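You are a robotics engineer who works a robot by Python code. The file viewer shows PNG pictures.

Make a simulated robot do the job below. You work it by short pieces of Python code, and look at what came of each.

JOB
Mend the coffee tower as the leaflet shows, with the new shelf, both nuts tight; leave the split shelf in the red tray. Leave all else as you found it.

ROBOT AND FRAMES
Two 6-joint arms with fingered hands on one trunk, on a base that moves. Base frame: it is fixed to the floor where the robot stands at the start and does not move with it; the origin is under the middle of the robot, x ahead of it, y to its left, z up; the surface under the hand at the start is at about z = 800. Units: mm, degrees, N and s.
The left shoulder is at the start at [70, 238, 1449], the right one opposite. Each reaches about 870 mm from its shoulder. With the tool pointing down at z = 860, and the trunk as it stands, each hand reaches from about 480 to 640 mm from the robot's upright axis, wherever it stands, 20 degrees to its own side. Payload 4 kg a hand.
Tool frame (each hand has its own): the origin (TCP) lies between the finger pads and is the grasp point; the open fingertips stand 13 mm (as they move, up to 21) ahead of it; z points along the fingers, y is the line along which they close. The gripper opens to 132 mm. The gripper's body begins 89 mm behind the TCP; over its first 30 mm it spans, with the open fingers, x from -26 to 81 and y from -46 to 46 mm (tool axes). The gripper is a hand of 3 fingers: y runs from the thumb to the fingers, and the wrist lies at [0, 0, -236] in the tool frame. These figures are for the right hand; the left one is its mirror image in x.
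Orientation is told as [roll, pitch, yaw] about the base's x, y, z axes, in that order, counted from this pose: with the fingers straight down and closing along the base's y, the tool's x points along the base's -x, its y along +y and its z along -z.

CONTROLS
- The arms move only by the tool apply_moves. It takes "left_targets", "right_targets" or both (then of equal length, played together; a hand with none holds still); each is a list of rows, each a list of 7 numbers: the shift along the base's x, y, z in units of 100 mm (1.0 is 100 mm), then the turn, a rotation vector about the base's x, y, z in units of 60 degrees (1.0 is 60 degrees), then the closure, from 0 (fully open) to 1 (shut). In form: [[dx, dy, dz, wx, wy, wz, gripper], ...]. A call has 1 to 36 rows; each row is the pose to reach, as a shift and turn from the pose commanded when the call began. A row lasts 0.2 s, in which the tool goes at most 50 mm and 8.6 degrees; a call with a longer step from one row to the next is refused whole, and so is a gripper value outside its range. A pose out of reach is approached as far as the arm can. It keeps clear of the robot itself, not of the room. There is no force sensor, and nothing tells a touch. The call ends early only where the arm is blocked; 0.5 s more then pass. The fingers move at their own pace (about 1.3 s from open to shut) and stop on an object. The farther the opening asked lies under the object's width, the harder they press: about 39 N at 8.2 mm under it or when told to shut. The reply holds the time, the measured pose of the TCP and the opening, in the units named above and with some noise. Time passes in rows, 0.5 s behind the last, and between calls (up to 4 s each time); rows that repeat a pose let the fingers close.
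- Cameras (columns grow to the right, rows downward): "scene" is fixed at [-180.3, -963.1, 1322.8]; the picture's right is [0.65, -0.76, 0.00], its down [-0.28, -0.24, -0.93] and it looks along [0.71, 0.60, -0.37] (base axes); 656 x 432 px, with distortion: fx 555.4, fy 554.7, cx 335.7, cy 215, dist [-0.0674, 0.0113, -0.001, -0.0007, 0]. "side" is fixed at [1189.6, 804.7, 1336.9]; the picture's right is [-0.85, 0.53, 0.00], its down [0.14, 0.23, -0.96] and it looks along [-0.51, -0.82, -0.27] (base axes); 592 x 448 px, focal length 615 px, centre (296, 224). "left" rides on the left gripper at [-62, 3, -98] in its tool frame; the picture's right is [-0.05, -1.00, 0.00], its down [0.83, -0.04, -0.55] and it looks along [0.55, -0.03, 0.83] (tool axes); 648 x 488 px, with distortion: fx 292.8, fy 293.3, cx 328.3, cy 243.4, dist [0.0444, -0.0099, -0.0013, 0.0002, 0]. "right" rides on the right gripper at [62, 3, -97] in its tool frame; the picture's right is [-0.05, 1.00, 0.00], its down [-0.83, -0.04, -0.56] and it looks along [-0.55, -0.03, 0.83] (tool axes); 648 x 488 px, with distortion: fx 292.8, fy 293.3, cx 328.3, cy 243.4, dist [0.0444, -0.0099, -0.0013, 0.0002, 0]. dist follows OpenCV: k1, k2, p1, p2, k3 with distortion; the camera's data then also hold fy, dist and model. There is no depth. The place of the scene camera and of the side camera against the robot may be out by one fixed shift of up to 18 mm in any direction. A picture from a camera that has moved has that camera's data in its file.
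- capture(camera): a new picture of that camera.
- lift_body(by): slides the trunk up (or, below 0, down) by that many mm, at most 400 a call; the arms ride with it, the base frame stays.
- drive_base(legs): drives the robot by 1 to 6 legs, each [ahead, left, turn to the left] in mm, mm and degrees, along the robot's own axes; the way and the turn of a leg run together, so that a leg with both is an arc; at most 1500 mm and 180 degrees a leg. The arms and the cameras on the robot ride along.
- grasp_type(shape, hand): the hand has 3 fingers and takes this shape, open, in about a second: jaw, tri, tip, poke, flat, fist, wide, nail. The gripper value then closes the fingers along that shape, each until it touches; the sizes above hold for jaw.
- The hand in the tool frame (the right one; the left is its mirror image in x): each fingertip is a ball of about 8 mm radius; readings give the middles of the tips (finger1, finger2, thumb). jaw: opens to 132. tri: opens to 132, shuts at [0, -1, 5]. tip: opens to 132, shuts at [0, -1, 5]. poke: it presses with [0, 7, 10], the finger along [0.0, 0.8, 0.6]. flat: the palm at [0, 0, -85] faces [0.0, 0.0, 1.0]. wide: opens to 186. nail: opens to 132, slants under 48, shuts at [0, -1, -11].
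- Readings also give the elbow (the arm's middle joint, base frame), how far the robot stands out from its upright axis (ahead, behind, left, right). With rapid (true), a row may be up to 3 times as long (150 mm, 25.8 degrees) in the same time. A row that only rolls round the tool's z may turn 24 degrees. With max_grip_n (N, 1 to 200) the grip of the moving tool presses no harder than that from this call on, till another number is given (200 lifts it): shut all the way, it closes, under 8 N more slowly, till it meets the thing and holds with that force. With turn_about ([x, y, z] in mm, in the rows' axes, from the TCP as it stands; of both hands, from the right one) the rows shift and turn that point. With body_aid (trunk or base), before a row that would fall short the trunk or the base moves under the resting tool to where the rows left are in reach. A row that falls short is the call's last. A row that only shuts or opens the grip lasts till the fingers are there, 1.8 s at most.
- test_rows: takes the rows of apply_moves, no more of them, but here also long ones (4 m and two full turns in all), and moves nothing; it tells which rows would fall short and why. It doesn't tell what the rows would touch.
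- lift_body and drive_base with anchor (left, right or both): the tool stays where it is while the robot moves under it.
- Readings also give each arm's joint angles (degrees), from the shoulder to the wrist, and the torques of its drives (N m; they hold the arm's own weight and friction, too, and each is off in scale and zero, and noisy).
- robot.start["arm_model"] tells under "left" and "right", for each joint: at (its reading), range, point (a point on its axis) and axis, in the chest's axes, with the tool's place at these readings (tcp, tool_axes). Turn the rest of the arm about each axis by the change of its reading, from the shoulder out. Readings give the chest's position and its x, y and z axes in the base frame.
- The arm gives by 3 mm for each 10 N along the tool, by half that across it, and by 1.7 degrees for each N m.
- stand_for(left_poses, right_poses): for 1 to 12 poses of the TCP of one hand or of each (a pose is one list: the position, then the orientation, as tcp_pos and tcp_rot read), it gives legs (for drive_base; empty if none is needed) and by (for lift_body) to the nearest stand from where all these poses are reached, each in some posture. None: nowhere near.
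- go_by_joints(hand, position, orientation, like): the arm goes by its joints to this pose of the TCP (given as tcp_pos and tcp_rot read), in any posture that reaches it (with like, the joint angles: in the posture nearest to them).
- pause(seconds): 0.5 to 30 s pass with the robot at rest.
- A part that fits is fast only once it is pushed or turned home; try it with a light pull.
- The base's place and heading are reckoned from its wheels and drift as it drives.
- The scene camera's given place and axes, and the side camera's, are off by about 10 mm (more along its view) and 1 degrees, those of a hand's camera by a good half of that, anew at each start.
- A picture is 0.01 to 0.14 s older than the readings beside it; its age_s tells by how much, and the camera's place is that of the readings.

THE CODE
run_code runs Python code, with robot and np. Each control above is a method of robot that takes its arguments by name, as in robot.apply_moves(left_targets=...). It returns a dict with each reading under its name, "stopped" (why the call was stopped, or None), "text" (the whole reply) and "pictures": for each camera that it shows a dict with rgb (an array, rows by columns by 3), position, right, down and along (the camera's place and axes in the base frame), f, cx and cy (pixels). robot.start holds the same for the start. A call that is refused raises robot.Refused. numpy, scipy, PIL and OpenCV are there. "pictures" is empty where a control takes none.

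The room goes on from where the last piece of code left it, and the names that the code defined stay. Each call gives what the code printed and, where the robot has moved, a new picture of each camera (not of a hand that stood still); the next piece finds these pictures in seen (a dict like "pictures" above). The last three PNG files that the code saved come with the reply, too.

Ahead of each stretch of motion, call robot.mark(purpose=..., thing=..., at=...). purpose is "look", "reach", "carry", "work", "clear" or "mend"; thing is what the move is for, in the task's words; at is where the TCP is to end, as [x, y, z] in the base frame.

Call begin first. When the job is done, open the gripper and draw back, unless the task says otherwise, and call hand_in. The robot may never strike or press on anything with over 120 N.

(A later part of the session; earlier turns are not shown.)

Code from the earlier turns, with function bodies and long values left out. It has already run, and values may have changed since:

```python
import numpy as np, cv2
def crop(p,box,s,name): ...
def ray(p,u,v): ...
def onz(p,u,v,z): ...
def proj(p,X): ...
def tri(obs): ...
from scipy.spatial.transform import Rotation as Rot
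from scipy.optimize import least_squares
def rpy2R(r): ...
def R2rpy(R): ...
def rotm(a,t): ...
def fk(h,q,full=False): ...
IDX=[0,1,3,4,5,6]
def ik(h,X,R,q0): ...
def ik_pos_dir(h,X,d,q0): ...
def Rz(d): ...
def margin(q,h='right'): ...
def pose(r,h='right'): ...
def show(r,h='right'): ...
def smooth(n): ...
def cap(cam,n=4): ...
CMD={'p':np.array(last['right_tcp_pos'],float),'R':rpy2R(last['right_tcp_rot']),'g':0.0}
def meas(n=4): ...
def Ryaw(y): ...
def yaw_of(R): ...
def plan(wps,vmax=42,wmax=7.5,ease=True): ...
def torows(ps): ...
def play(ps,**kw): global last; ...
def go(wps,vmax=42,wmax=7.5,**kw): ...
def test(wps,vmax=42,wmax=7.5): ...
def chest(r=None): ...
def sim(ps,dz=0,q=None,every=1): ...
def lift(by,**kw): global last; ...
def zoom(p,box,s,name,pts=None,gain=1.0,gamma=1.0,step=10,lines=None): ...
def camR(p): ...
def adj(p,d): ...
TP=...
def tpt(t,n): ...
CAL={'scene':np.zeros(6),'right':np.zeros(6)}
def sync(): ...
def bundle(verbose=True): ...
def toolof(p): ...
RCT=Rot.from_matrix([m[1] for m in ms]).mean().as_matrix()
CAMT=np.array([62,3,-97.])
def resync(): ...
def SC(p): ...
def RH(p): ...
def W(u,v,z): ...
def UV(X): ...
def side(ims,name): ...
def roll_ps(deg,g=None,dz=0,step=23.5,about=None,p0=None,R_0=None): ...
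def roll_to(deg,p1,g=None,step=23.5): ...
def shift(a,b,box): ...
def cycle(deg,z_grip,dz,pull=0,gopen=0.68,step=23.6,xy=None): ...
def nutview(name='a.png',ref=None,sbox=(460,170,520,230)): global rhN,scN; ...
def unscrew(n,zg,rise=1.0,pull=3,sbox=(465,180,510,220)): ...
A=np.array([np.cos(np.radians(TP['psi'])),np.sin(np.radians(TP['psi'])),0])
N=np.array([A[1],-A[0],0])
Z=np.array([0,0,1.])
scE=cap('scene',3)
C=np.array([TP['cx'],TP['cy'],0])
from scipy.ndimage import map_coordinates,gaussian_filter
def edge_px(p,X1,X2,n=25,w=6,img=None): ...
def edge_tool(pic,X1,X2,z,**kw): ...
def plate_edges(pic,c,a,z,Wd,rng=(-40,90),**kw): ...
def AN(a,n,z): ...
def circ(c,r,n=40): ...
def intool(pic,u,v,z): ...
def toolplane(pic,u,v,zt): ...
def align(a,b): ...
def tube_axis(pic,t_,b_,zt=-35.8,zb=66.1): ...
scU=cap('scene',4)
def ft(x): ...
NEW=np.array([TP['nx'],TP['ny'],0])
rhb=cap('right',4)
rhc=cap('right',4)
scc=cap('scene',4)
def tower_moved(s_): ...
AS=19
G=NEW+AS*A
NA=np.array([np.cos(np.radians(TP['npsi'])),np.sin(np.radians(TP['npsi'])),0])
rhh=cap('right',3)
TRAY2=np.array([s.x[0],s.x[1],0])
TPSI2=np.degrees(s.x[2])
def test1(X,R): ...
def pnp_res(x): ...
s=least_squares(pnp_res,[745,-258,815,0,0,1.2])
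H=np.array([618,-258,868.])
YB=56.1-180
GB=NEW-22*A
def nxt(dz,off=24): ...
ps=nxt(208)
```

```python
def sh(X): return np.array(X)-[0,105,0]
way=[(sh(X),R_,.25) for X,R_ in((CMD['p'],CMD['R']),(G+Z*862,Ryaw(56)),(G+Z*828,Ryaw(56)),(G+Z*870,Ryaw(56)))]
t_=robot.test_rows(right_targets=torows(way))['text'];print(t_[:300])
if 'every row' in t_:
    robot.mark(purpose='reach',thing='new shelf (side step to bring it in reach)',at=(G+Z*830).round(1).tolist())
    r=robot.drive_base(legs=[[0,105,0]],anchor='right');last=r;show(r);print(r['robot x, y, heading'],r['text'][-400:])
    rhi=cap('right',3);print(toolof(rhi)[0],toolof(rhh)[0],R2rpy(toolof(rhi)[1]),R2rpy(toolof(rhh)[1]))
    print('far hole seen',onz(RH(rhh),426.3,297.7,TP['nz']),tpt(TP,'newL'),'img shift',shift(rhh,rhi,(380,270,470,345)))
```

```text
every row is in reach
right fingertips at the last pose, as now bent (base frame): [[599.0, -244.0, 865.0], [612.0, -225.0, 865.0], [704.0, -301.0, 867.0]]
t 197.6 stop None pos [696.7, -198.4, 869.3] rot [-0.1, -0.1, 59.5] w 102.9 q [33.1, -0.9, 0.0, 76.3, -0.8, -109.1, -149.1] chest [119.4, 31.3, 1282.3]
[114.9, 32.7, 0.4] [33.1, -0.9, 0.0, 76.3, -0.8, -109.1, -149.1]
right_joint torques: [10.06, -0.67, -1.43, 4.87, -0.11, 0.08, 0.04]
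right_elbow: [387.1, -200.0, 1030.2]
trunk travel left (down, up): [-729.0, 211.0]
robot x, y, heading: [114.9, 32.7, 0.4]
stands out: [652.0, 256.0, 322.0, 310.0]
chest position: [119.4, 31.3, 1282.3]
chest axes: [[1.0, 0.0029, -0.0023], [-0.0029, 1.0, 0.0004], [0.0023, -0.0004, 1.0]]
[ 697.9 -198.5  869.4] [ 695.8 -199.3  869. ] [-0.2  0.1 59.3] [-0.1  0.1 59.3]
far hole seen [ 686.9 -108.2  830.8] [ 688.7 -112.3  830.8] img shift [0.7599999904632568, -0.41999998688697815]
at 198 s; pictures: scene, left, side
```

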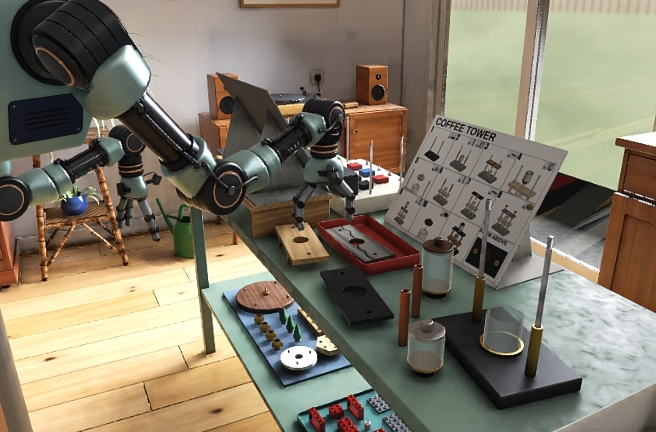

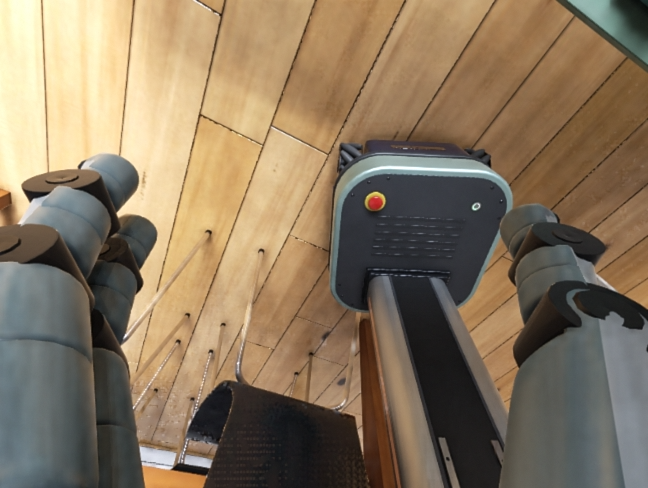

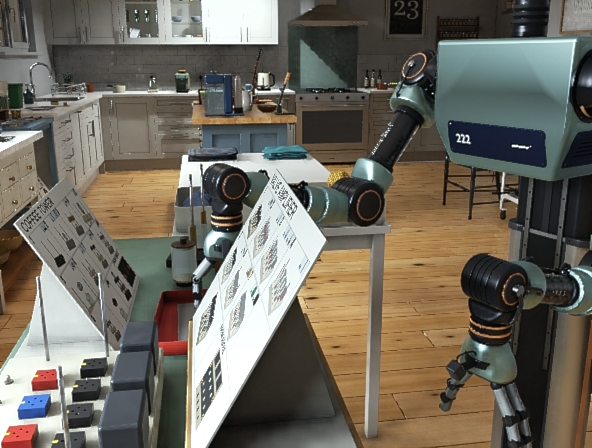

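```python
def play(ps,**kw):
    global last
    r=robot.apply_moves(right_targets=torows(ps),**kw);last=r
    CMD['p'],CMD['R'],CMD['g']=ps[-1][0].copy(),ps[-1][1].copy(),ps[-1][2]
    show(r);p,R=pose(r)
    print('   err',p-CMD['p'],np.degrees(Rot.from_matrix(R@CMD['R'].T).as_rotvec()))
    if r['stopped'] or 'out of reach' in r['text'] or 'short' in r['text']:
        print(r['text']);raise RuntimeError('move fell short')
    return r
def both(pic):
    p1,R1=toolof(pic);p2,R2=pose(last);return (p1+p2)/2,Rot.from_matrix([R1,R2]).mean().as_matrix()
CMD['p'],CMD['R']=both(rhi);CMD['g']=0.25
FH=onz(RH(rhi),427.1,297.3,TP['nz']);print(FH)
NEW2=FH-78.2*NA;NEW2[2]=0;G=NEW2+AS*NA
robot.mark(purpose='reach',thing='new shelf',at=(G+Z*830).round(1).tolist())
go([(G+Z*864,Ryaw(56.1),0.24),(G+Z*846,None,0.24,9)],28,8.3)
rhg=cap('right',4);scg=cap('scene',4);print(toolof(rhg)[0],last['right_fingertips'])
o,E=plate_edges(rhg,NEW2,NA,TP['nz'],TP['Wm'],rng=(-20,95))
zoom(rhg,(130,0,530,400),3,'a.png',gamma=1.0,step=20,pts=E)
zoom(scg,(250,140,400,290),6,'b.png',gamma=.7)
```

```text
[ 688.5 -107.   830.8]
t 199.0 stop None pos [654.1, -156.1, 845.7] rot [-0.1, 0.0, 56.3] w 100.5 q [24.4, -7.5, 0.0, 85.1, -7.3, -109.3, -145.4] chest [118.3, 31.6, 1282.8]
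   err [-1.3 -0.1 -0.3] [-0.1 -0.1  0.2]
[ 654.6 -155.7  846.7] [[11.5, 57.1, 6.5], [-11.8, 58.2, 4.8], [-0.2, -58.5, 4.6]]
front {'off': np.float64(40.35), 'ang': np.float64(0.17), 'rms': np.float64(0.05), 'n': 25, 'mid': [-19.1, 40.3, 15.8]} 
back {'off': np.float64(-39.57), 'ang': np.float64(0.3), 'rms': np.float64(0.04), 'n': 25, 'mid': [-18.3, -39.7, 15.9]} 
 centre y 0.39 width 79.92 ang 0.24
at 199 s; pictures: scene, right, side, a.png, b.png
```

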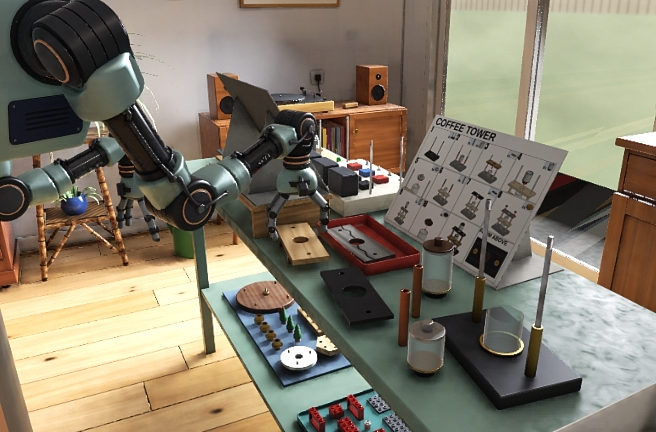

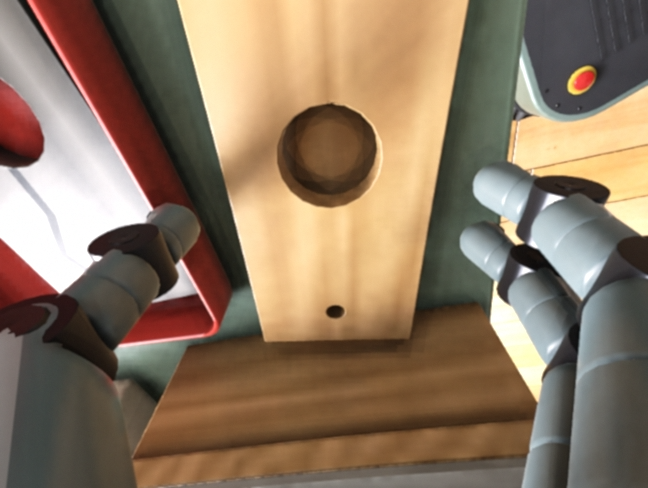

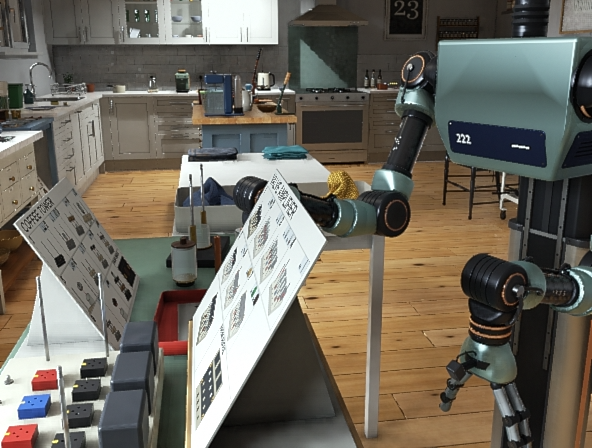

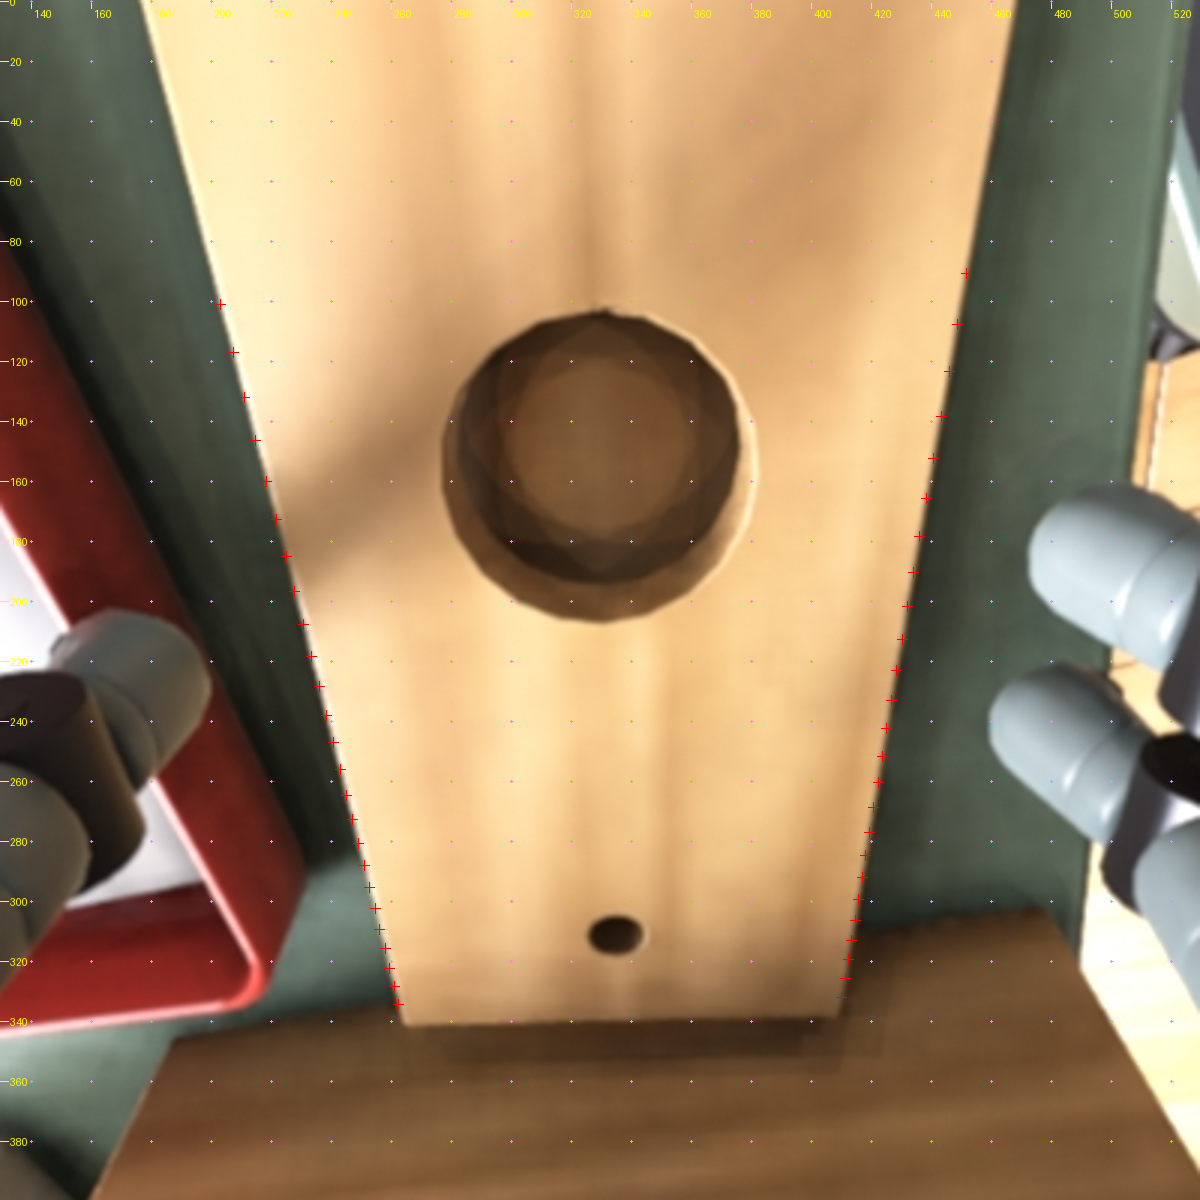

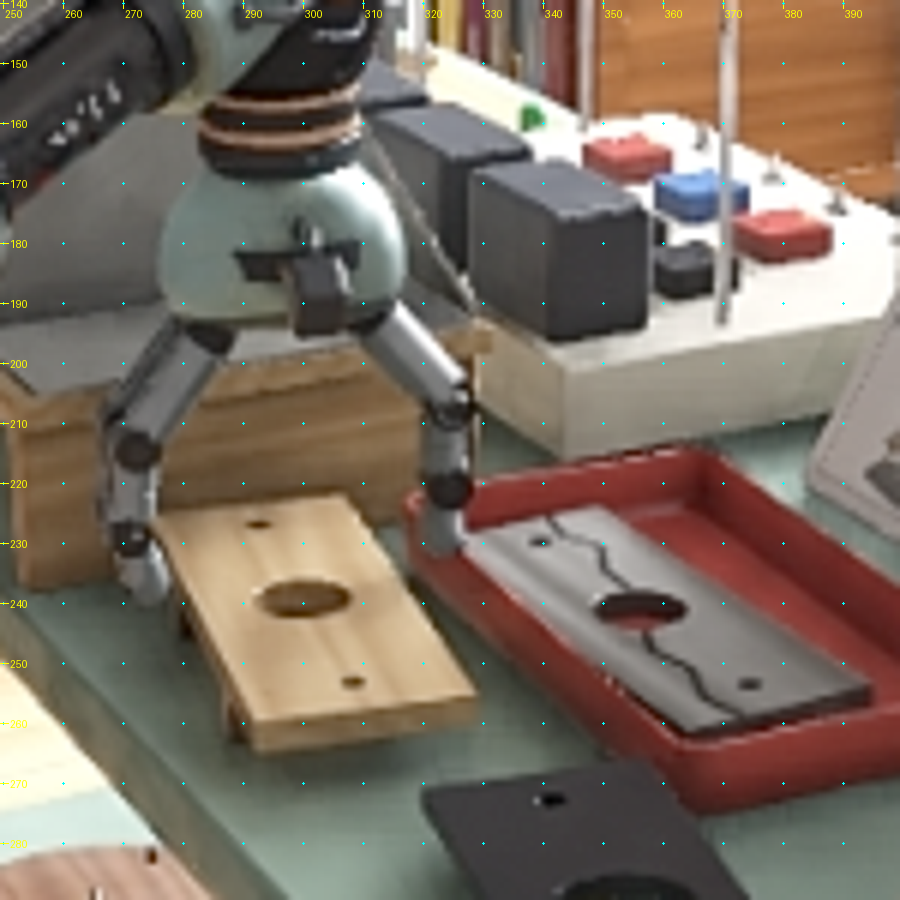

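```python
pT,RT=toolof(rhg);print('far hole',intool(rhg,335.2,311.2,TP['nz']))
TA2=np.array([np.cos(np.radians(TPSI2)),np.sin(np.radians(TPSI2)),0]);TN2=np.array([TA2[1],-TA2[0],0])
print('tray wall in tool',[RT.T@(TRAY2-68.8*TN2+TA2*s_+Z*831-pT) for s_ in(40,80)])
g1=CMD['p']+CMD['R']@np.array([0,1.2,0]);g1[2]=830.2
play([(g1+Z*12,CMD['R'],0.3),(g1+Z*4,CMD['R'],0.3),(g1,CMD['R'],0.3),(g1,CMD['R'],1.0)],max_grip_n=36)
rhj=cap('right',4);print(toolof(rhj)[0],last['right_fingertips'])
robot.mark(purpose='carry',thing='new shelf, to the rods',at=AN(AS,0,1062).round(1).tolist())
go([(g1+Z*14-NA*2,None,None,8),(g1+Z*45-NA*45,None,None,25)])
rhk=cap('right',4);sck=cap('scene',3);print(toolof(rhk)[0],last['right_fingertips'])
side([zoom(p_,(170,20,490,400),2,None,step=20) for p_ in(rhj,rhk)],'a.png')
zoom(sck,(250,140,400,290),6,'b.png',gamma=.7)
```

```text
far hole [-59.6   0.3  15.7]
tray wall in tool [array([ 15.8, -73.2,  15.9]), array([-23.8, -68. ,  15.8])]
t 201.1 stop None pos [654.3, -154.5, 829.8] rot [-0.1, 0.0, 56.3] w 74.2 q [23.6, -7.6, 0.0, 83.4, -7.3, -106.8, -145.2] chest [118.4, 31.4, 1282.8]
   err [-0.1  0.8 -0.4] [-0.1 -0.1  0.2]
[ 654.8 -155.   830. ] [[12.1, 44.2, 4.9], [-12.0, 44.1, 4.8], [-0.3, -48.3, 3.9]]
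t 202.6 stop None pos [633.5, -184.1, 867.7] rot [-0.1, 0.0, 56.3] w 72.2 q [21.7, -3.7, 0.0, 93.8, -3.8, -115.3, -146.3] chest [118.7, 31.7, 1282.8]
   err [ 4.4  8.5 -7.5] [-0.1 -0.1  0.2]
clock: 202.6
left_tcp_pos: [503.9, 272.2, 783.4]
left_tcp_rot: [0.2, 0.2, 0.1]
left_grip_width: 131.6
left_shape: jaw
left_fingertips: [[-11.6, 73.6, 5.1], [12.1, 74.5, 5.0], [0.2, -75.5, 4.5]]
left_joint angles: [-4.2, 0.3, 0.0, 110.6, 0.3, -106.4, 90.1]
left_joint torques: [5.9, -1.27, -0.31, 6.16, -0.01, 0.24, 0.18]
left_elbow: [191.4, 270.3, 959.8]
right_tcp_pos: [633.5, -184.1, 867.7]
right_tcp_rot: [-0.1, 0.0, 56.3]
right_grip_width: 72.2
right_shape: jaw
right_fingertips: [[12.1, 44.2, 4.9], [-12.0, 44.1, 4.8], [0.5, -47.3, 3.9]]
right_joint angles: [21.7, -3.7, 0.0, 93.8, -3.8, -115.3, -146.3]
right_joint torques: [8.5, -2.24, -1.19, 5.06, -0.21, 0.0, 0.06]
right_elbow: [332.6, -184.2, 995.1]
right hand out of reach, approached as far as the arm can: row 5 (row 5: joint 5 at its end (1 is at the shoulder); short by 13.0 mm and 0.0 degrees)
right joints allow a turn about the tool's z of: [310.0, -20.0]
trunk travel left (down, up): [-729.0, 211.0]
robot x, y, heading: [114.9, 32.6, 0.4]
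stands out: [586.0, 257.0, 323.0, 296.0]
chest position: [118.7, 31.7, 1282.8]
chest axes: [[1.0, 0.0029, -0.0024], [-0.0029, 1.0, -0.0003], [0.0024, 0.0003, 1.0]]
Traceback (most recent call last):
  File "code71", line 9, in <module>
    go([(g1+Z*14-NA*2,None,None,8),(g1+Z*45-NA*45,None,None,25)])
    ~~^^^^^^^^^^^^^^^^^^^^^^^^^^^^^^^^^^^^^^^^^^^^^^^^^^^^^^^^^^^
  File "code8", line 46, in go
    def go(wps,vmax=42,wmax=7.5,**kw): return play(plan(wps,vmax,wmax),**kw)
                                              ~~~~^^^^^^^^^^^^^^^^^^^^^^^^^^
  File "code70", line 9, in play
    print(r['text']);raise RuntimeError('move fell short')
                     ^^^^^^^^^^^^^^^^^^^^^^^^^^^^^^^^^^^^^
RuntimeError: move fell short
at 203 s; pictures: scene, right, side
```

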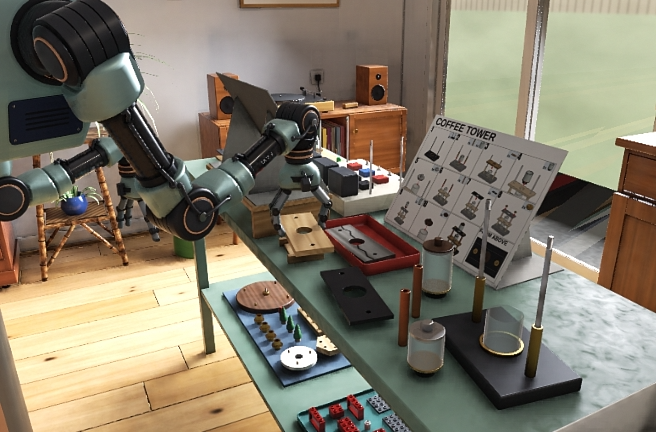

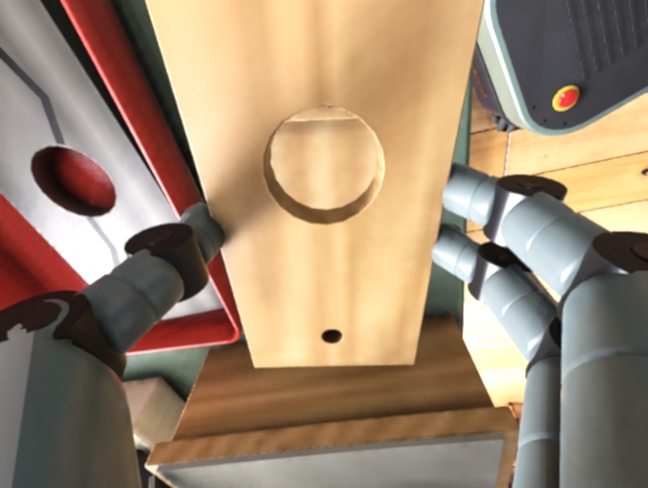

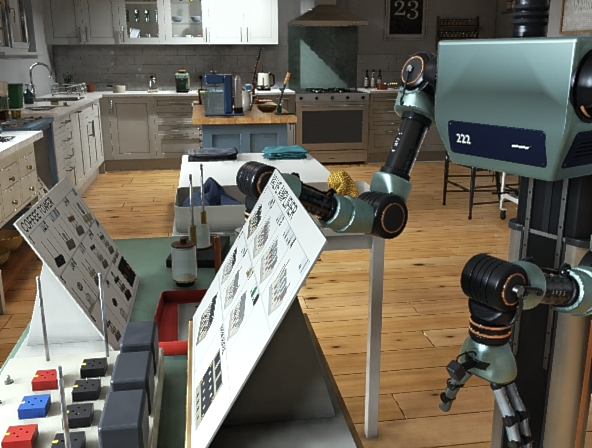

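```python
rhk=cap('right',4);CMD['p'],CMD['R']=both(rhk);CMD['g']=1.0
robot.mark(purpose='carry',thing='new shelf, to the rods',at=AN(AS,0,1062).round(1).tolist())
lift(128)
r=robot.drive_base(legs=[[0,-106,0]]);last=r;show(r);print(r['robot x, y, heading'],r['chest axes'])
rhl=cap('right',4);CMD['p'],CMD['R']=both(rhl);print(CMD['p'],R2rpy(CMD['R']),last['right_fingertips'])
side([zoom(p_,(170,20,490,400),2,None,step=20) for p_ in(rhj,rhl)],'a.png')
wps=[((650,-400,990),Ryaw(56.1),None),((605,-480,1005),None,None),((560,-550,1045),None,None),((542,-615,1076),None,None),(AN(AS,0,1076),None,None,22),(AN(AS,0,1062),None,None,6)]
ps=plan(wps,38,8.3);q=sim(ps,every=2);print(robot.test_rows(right_targets=torows(ps))['text'][:200])
```

```text
t 204.7 stop None pos [634.0, -184.4, 996.9] rot [-0.1, 0.0, 56.3] w 72.2 q [21.8, -3.6, 0.0, 93.8, -3.7, -115.4, -146.3] chest [118.2, 30.2, 1410.4]
   err [ 0.5 -0.2  1.1] [-857.0, 83.0]
t 206.5 stop None pos [632.2, -297.1, 995.7] rot [-0.1, -0.1, 55.9] w 72.2 q [21.8, -3.7, 0.0, 93.8, -3.8, -115.3, -146.3] chest [119.6, -77.6, 1410.0]
[117.0, -79.5, -0.0] [[1.0, -0.0023, -0.0023], [0.0023, 1.0, -0.0001], [0.0023, 0.0001, 1.0]]
[ 632.3 -297.   996.3] [-0.2 -0.  55.9] [[12.1, 44.2, 4.9], [-12.0, 44.1, 4.8], [0.5, -47.3, 3.9]]
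0 [ 635.5 -315.6  995.2] 56 [  22.5    0.2   92.4    0.2 -114.7 -146. ] 0.0
2 [ 648.3 -390.3  990.6] 56 [  24.7   11.9   86.8   11.7 -111.5 -146.9] 0.0
4 [ 618.  -456.9 1000.7] 56 [  20.1   24.6   91.3   24.9 -111.3 -145.6] 0.0
6 [ 581.1 -517.2 1026.3] 56 [  14.2   40.1   96.4   41.4 -109.  -141.9] 0.0
8 [ 552.1 -578.6 1058.6] 56 [   8.    57.8   96.9   59.  -101.6 -140.3] 0.0
10 [ 545.4 -634.6 1076. ] 56 [   7.    66.1   90.    66.2  -96.9 -146.2] 0.0
12 [ 553.  -677.9 1076. ] 56 [  13.3   63.5   79.7   61.9  -98.6 -155.5] 0.0
14 [ 553.6 -681.5 1065. ] 56 [  13.5   62.3   78.1   60.4  -97.8 -156.9] 0.0
15 [ 553.6 -681.5 1062. ] 56 [  13.4   62.    77.9   60.1  -97.5 -157. ] 0.0
every row is in reach
right fingertips at the last pose, as now bent (base frame): [[511.0, -666.0, 1057.0], [524.0, -646.0, 1057.0], [593.0, -707.0, 1058.0]]
at 206 s; pictures: scene, right, left, side, a.png
```

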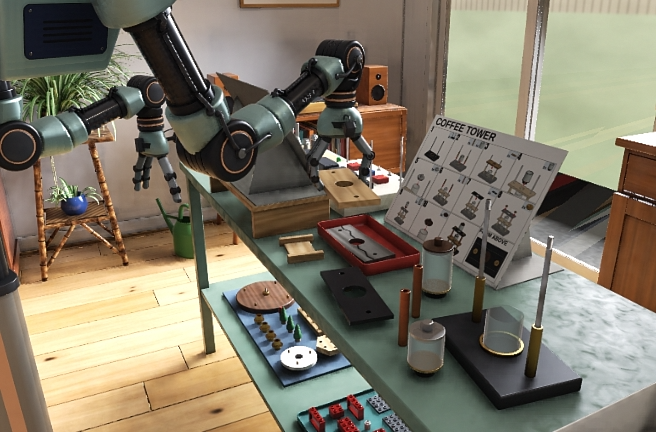

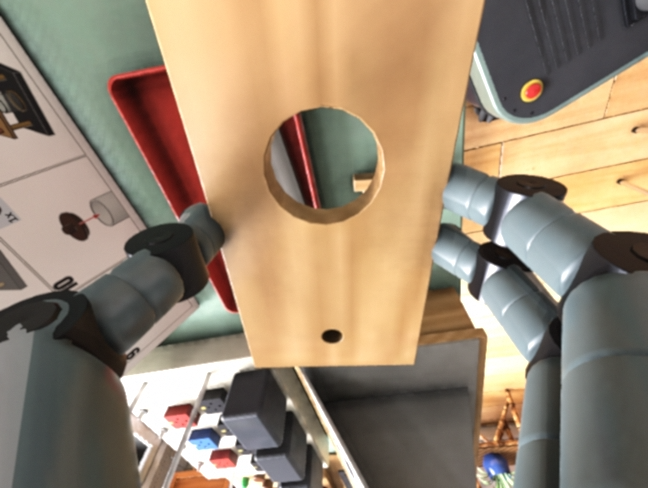

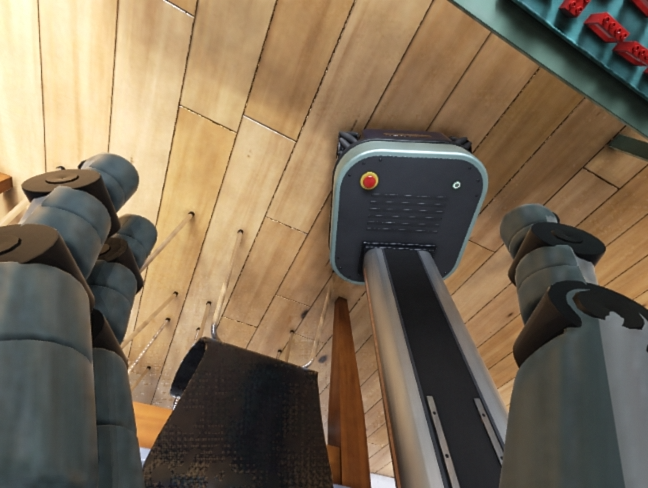

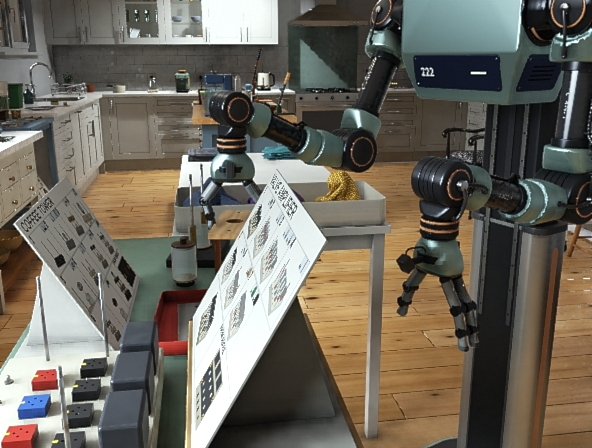

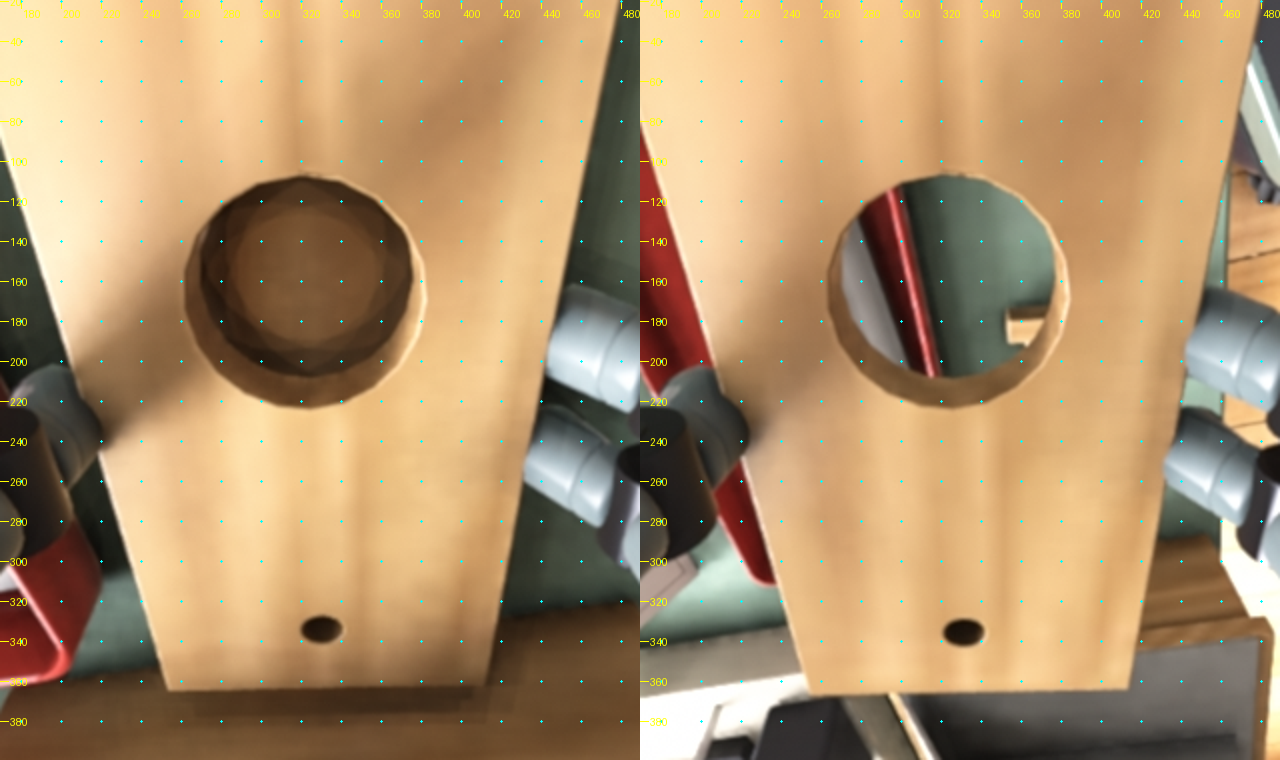

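```python
play(ps)
rhm=cap('right',5);scm=cap('scene',8);print(toolof(rhm)[0],R2rpy(toolof(rhm)[1]),last['right_fingertips'])
side([zoom(p_,(240,70,420,380),4,None,step=20,gamma=.8) for p_ in(rhc,rhm)],'a.png')
zoom(scm,(450,160,600,280),8,'b.png',gamma=.8)
```

```text
t 210.6 stop None pos [553.5, -679.4, 1062.2] rot [-0.1, -0.1, 55.9] w 72.1 q [12.1, 62.9, 0.0, 79.8, 61.3, -97.2, -155.2] chest [118.3, -79.7, 1411.2]
   err [-0.1  2.1  0.2] [ 0.  -0.1 -0.2]
[ 554.5 -679.9 1063.8] [-0.1 -0.  55.8] [[12.1, 44.2, 4.9], [-12.0, 44.1, 4.8], [-0.6, -45.9, 3.8]]
at 211 s; pictures: scene, right, side, a.png, b.png
```

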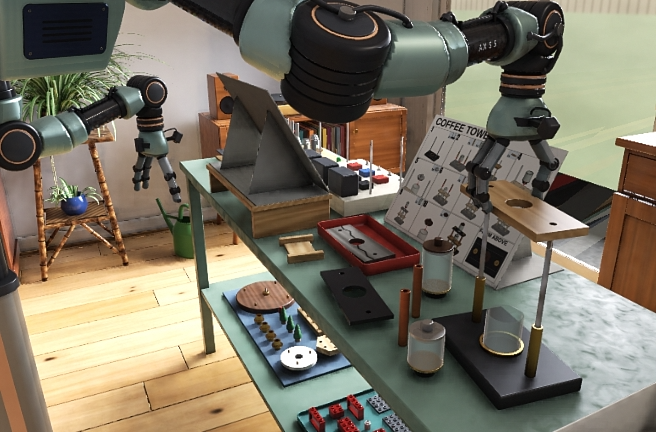

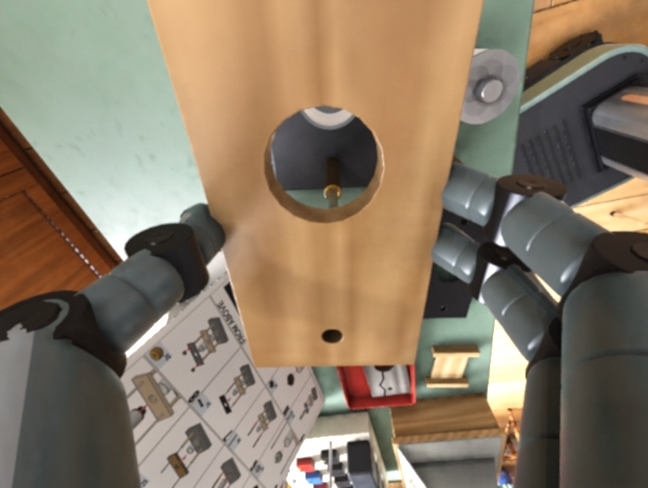

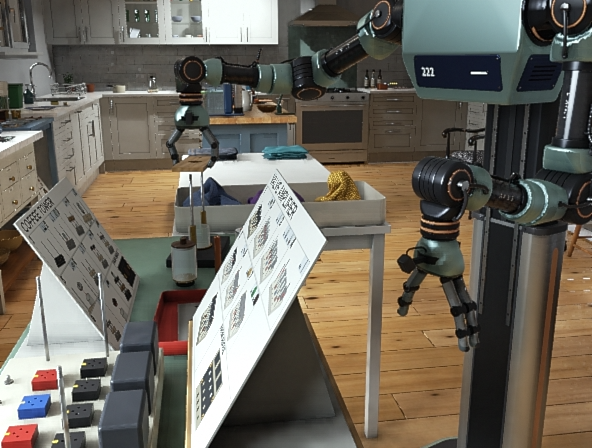

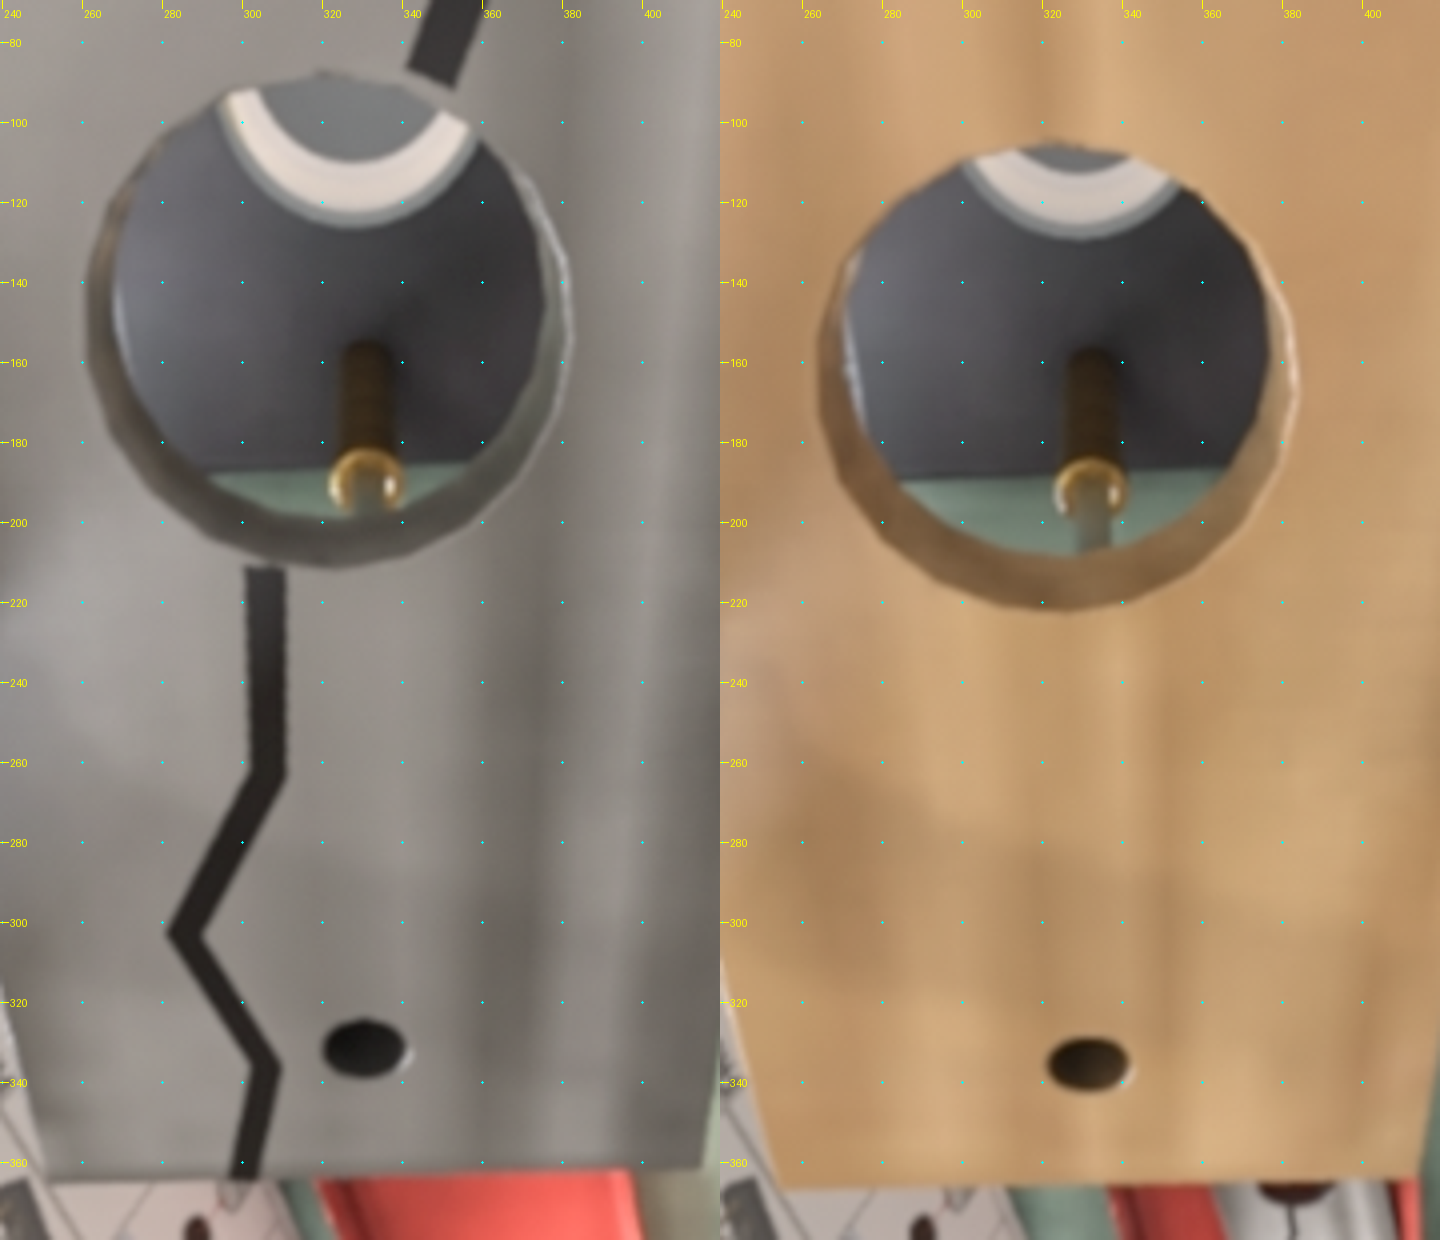

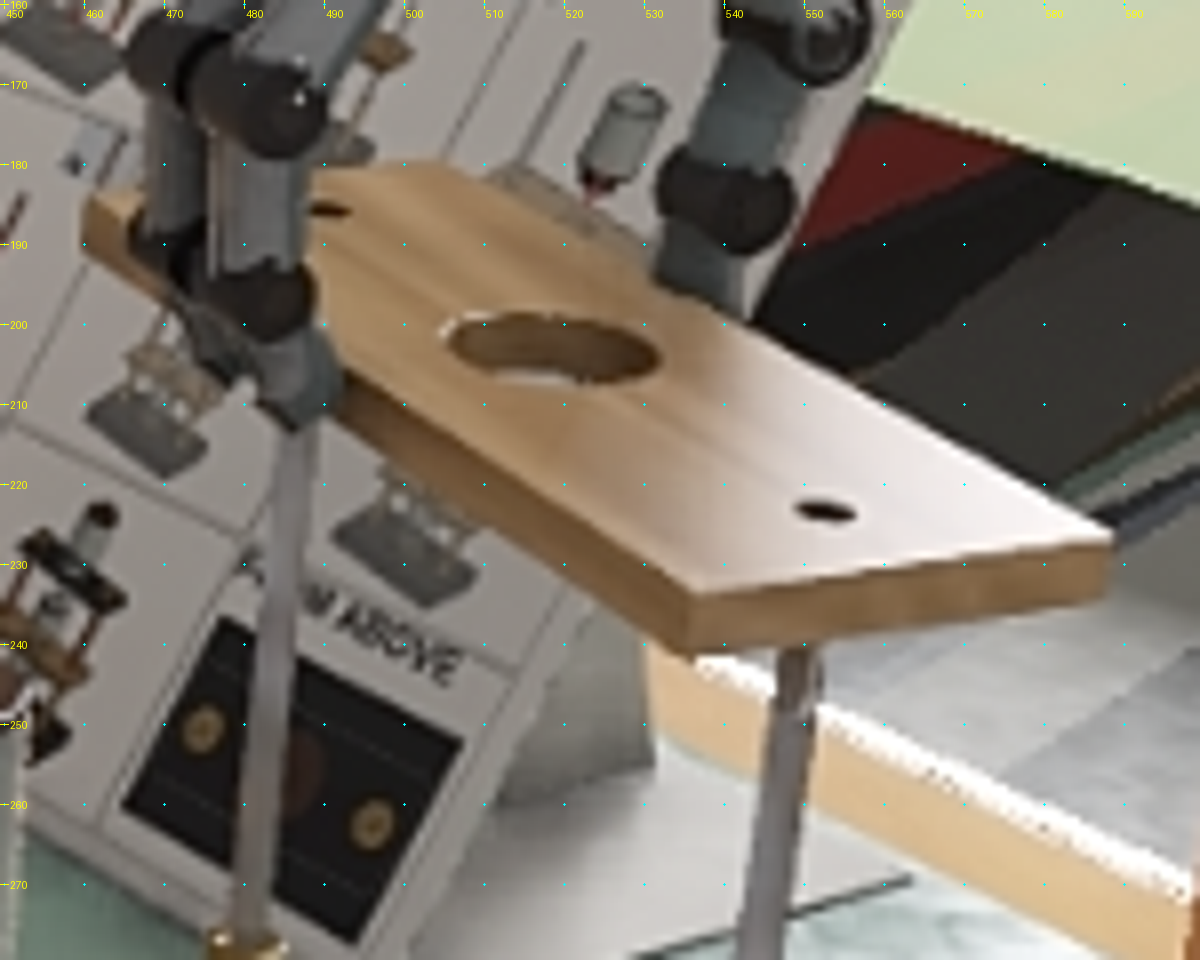

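```python
def toolcam(pic):
    """calibrated hand camera expressed in the tool frame"""
    q=dict(pic);q['position']=CAMT.copy();q['right'],q['down'],q['along']=RCT[:,0],RCT[:,1],RCT[:,2];return adj(q,CAL['right'])
def curve_px(p,Xs,w=4):
    img=p['rgb'].astype(float);uv=proj(p,Xs);t=np.gradient(uv,axis=0);t/=np.linalg.norm(t,axis=1)[:,None];nn=np.c_[-t[:,1],t[:,0]]
    s=np.arange(-w,w+.01,.25);out=[]
    for c,tt,m in zip(uv,t,nn):
        pr=0
        for k in(-.7,0,.7):
            q=c+k*tt+s[:,None]*m
            pr=pr+np.stack([map_coordinates(img[:,:,ch],[q[:,1],q[:,0]],order=1,mode='nearest') for ch in range(3)],1)/3
        g=np.linalg.norm(np.gradient(gaussian_filter(pr,(2,0)),axis=0),axis=1);i=int(np.argmax(g))
        lo,hi=max(0,i-4),min(len(s),i+5);ww=np.clip(g[lo:hi]-g[i]*.6,0,None)
        out.append([*(c+m*(ww@s[lo:hi]/ww.sum())),g[i]*4*(0<i<len(s)-1)])
    return np.array(out)
def fit_board(pic,x0,Wd=79.9,L=200.4,rc=18,rs=4.7,name=None):
    """board frame: origin at the top face's centre, axes like the tool's; x=(tx,ty,tz,rx,ry,rz deg,rc,rs)"""
    p=toolcam(pic);x=np.r_[x0,rc,rs].astype(float)
    def T(x,Q): return np.array(Q)@Rot.from_rotvec(np.radians(x[3:6])).as_matrix().T+x[:3]
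    th=np.linspace(0,2*np.pi,40,endpoint=False)
    def curves(x):
        xs=np.linspace(-96,-x[0]-22,16);xn=np.linspace(-x[0]+22,-x[0]+52,8)
        return [('y',sg*Wd/2,np.c_[q,np.full(len(q),sg*Wd/2),0*q]) for sg in(1,-1) for q in(xs,xn)]+[('x',-L/2,np.c_[np.full(16,-L/2),np.linspace(-36,36,16),np.zeros(16)]),
                ('c',0,np.c_[x[6]*np.cos(th),x[6]*np.sin(th),0*th]),('s',-78.2,np.c_[-78.2+x[7]*np.cos(th[::2]),x[7]*np.sin(th[::2]),0*th[::2]])]
    for w in(7,3.5,2.5):
        D=[]
        for k,v,Q in curves(x):
            e=curve_px(p,T(x,Q),w);e=e[e[:,2]>3];D.append((k,v,[ray(p,u_,v_) for u_,v_,_ in e],e))
        def f(x):
            R=Rot.from_rotvec(np.radians(x[3:6])).as_matrix();r=[]
            for k,v,rays,_ in D:
                if not rays: continue
                o=R.T@(rays[0][0]-x[:3]);d=np.array([q[1] for q in rays])@R;X=o+d*(-o[2]/d[:,2:3])
                r.append({'y':X[:,1]-v,'x':(X[:,0]-v)*.5,'c':np.hypot(X[:,0],X[:,1])-x[6],'s':np.hypot(X[:,0]-v,X[:,1])-x[7]}[k])
            return np.concatenate(r)
        s=least_squares(f,x,loss='cauchy',f_scale=.2);x=s.x
    hf,hn=T(x,[[-78.2,0,0],[78.2,0,0]])
    print('pose',x.round(2).tolist(),'med',np.median(abs(s.fun)).round(2),'far hole',hf.round(2).tolist(),'near hole',hn.round(2).tolist())
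    if name: zoom(pic,(140,0,500,400),3,name,step=20,pts=np.vstack([d[3][:,:2] for d in D]))
    return x,hf,hn
fb=fit_board(rhb,[23.5,-1,1.3,0,0,.4],rs=4.9)
fc=fit_board(rhc,[23.5,-1,2,0,-2.5,.4])
fj=fit_board(rhj,[19,-1,-.6,0,0,.3])
fm=fit_board(rhm,[19,-1,-.6,0,-.8,.3],name='a.png')
def blob(pic,u,v,r=6,dark=True):
    g=cv2.cvtColor(pic['rgb'],cv2.COLOR_RGB2GRAY).astype(float);u0,v0=int(round(u)),int(round(v));ry=max(3,r//2)
    w=g[v0-ry:v0+ry+1,u0-r:u0+r+1];bg=np.median(np.r_[w[0],w[-1],w[:,0],w[:,-1]]);m=np.clip((bg-w if dark else w-bg)-.15*np.ptp(w),0,None)
    yy,xx=np.mgrid[v0-ry:v0+ry+1,u0-r:u0+r+1];return float((m*xx).sum()/m.sum()),float((m*yy).sum()/m.sum())
for nm,s_,h in(('split',scc,(553,227.4)),('new',scm,(552.6,223.4))):
    b=blob(s_,*h);o,d=ray(SC(s_),*b);R_=AN(-78.2,0,0);t=(R_[:2]-o[:2])@d[:2]/(d[:2]@d[:2]);X=o+t*d;n2=np.array([-d[1],d[0]])/np.linalg.norm(d[:2])
    print(nm,b,'lateral to rod',round((X-R_)[:2]@n2,2),'z',X[2].round(1),n2)
for uv in[(549.7,237),(549.3,240),(548.3,247.5)]:
    o,d=ray(SC(scU),*uv);t=(R_[:2]-o[:2])@d[:2]/(d[:2]@d[:2]);X=o+t*d;print('rod',round((X-R_)[:2]@n2,2),X[2].round(1))
print('spacer top',intool(rhc,331.0,190.6,906.3),intool(rhm,332.2,192.9,906.3),shift(rhc,rhm,(312,172,350,197)),shift(rhc,rhm,(465,60,515,115)))
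zoom(scU,(530,225,570,265),20,'b.png',step=5)
```

```text
pose [23.62, -1.66, 1.46, -0.27, -0.4, 0.0, 18.86, 4.88] med 0.11 far hole [-54.58, -1.66, 0.91] near hole [101.82, -1.65, 2.01]
pose [23.9, -1.65, 2.35, -0.21, -2.91, 0.16, 18.75, 4.65] med 0.11 far hole [-54.2, -1.87, -1.62] near hole [102.0, -1.42, 6.32]
pose [19.65, -1.74, 0.52, -0.19, -0.08, 0.28, 18.67, 4.7] med 0.07 far hole [-58.55, -2.12, 0.41] near hole [97.85, -1.36, 0.62]
pose [19.84, -1.2, 1.22, -0.34, -1.26, 0.25, 18.73, 4.66] med 0.09 far hole [-58.34, -1.55, -0.5] near hole [98.02, -0.85, 2.94]
split (553.0627212293879, 227.55134680134674) lateral to rod -1.32 z 1054.1 [-0.3  1. ]
new (552.6224824464153, 223.44694660014784) lateral to rod -0.06 z 1059.6 [-0.3  1. ]
rod 1.11 1040.3
rod 1.06 1036.1
rod 0.94 1025.3
spacer top [-54.3  -1.3 154.9] [-57.8  -0.4 157.5] [0.9599999785423279, 2.1700000762939453] [0.019999999552965164, 3.380000114440918]
at 211 s; pictures: a.png, b.png
```

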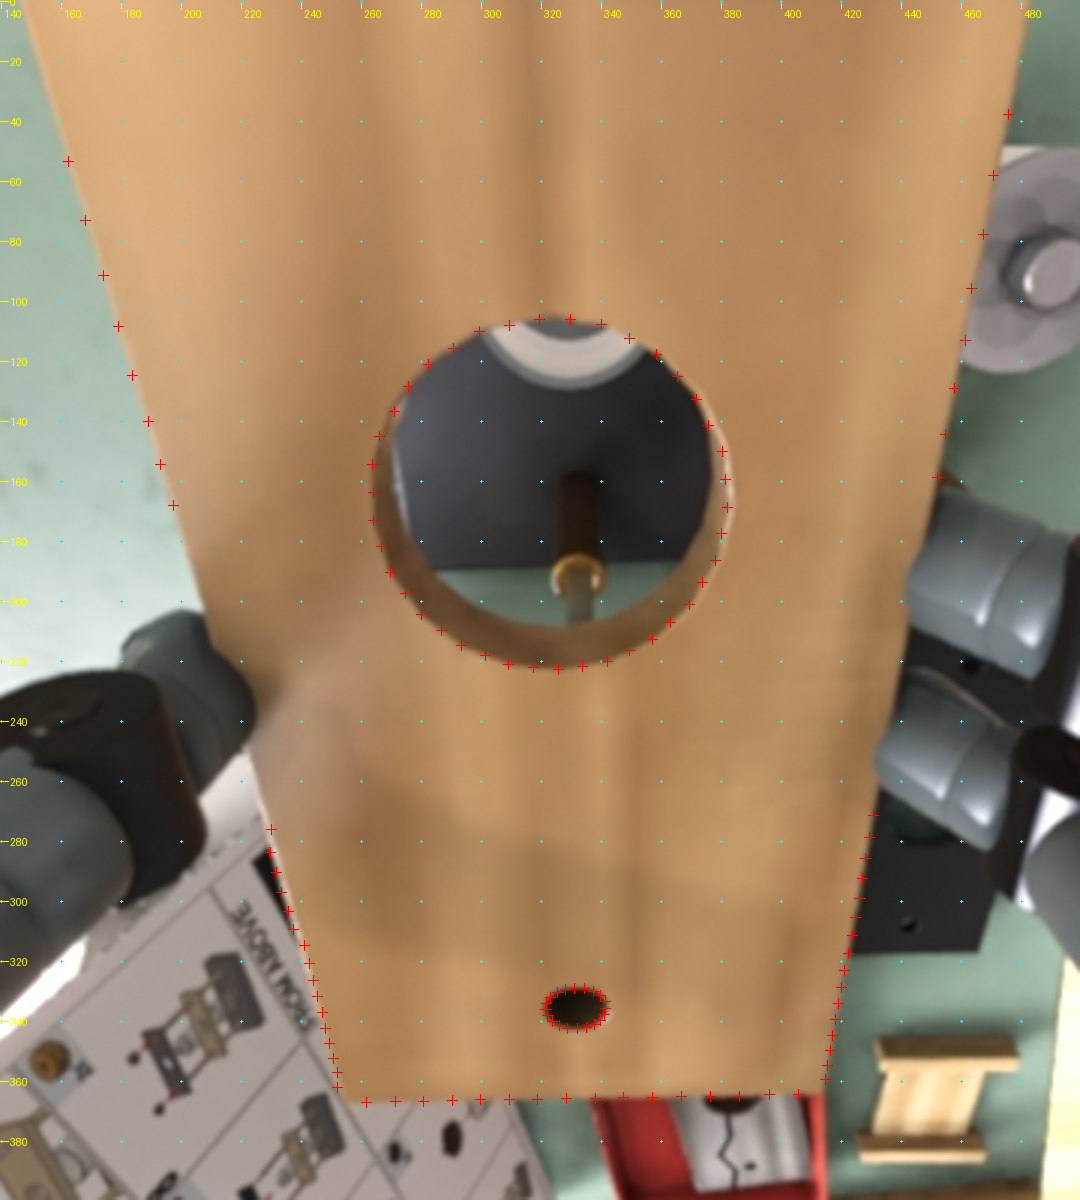

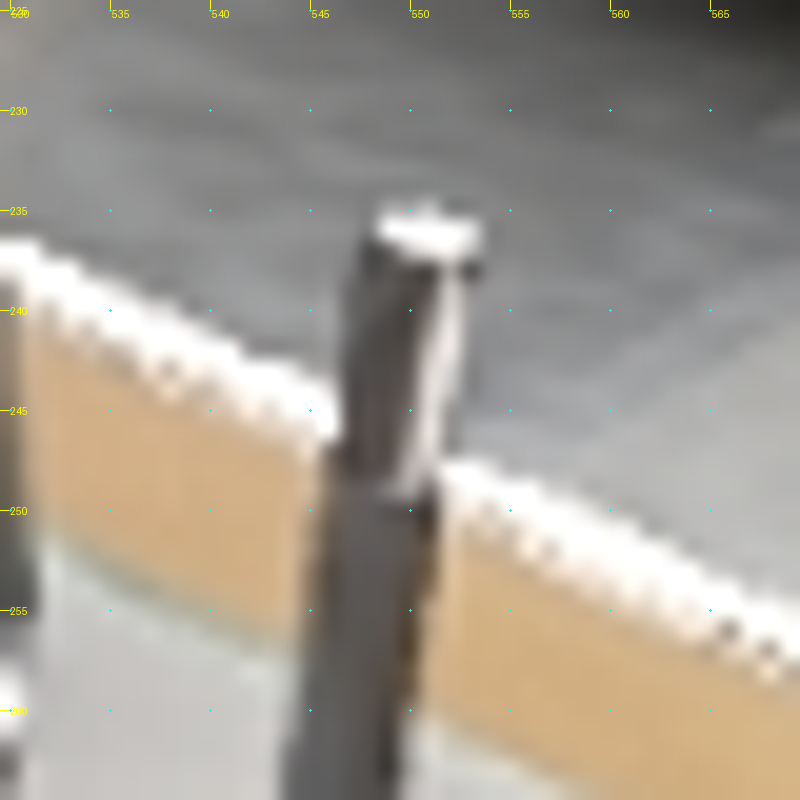

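```python
def an(X): return np.array([(X-C)@A,(X-C)@N,X[2]])
for nm,pic,ft_,sp in(('on rods',rhb,fb,None),('split above',rhc,fc,(331.0,190.6)),('new',rhm,fm,(332.05,192.8))):
    pT,RT=toolof(pic);print(nm,R2rpy(RT).round(2).tolist(),'far',an(pT+RT@ft_[1]).round(2).tolist(),'near',an(pT+RT@ft_[2]).round(2).tolist(),'spacer',None if sp is None else an(onz(RH(pic),*sp,906.3)).round(2).tolist())
for nm,s_,h in(('split',scc,(490.6,186.2)),('new',scm,(490.3,185.7))):
    o,d=ray(SC(s_),*h);R_=AN(78.2,0,0);t=(R_[:2]-o[:2])@d[:2]/(d[:2]@d[:2]);X=o+t*d;n3=np.array([-d[1],d[0]])/np.linalg.norm(d[:2]);print(nm,'far lateral',round((X-R_)[:2]@n3,2),X[2].round(1))
o,d=ray(SC(scE),487.8,199.2);t=(R_[:2]-o[:2])@d[:2]/(d[:2]@d[:2]);X=o+t*d;print('far rod',round((X-R_)[:2]@n3,2),X[2].round(1),'n in a,N',n2@A[:2],n2@N[:2])
```

```text
on rods [0.29, 0.24, 56.11] far [79.1, 0.36, 917.08] near [-77.3, 1.32, 916.64] spacer None
split above [0.3, 0.17, 56.04] far [78.33, 1.89, 1062.86] near [-77.89, 2.2, 1055.37] spacer [78.0, 0.53, 906.3]
new [-0.11, -0.02, 55.82] far [79.14, 1.3, 1064.35] near [-77.22, 0.78, 1060.86] spacer [78.51, 0.54, 906.3]
split far lateral -2.3 1062.3
new far lateral -1.78 1063.1
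far rod -0.0 1040.9 n in a,N 0.6368107659361103 -0.7710201348783731
at 211 s; pictures: none, as the robot has not moved
```

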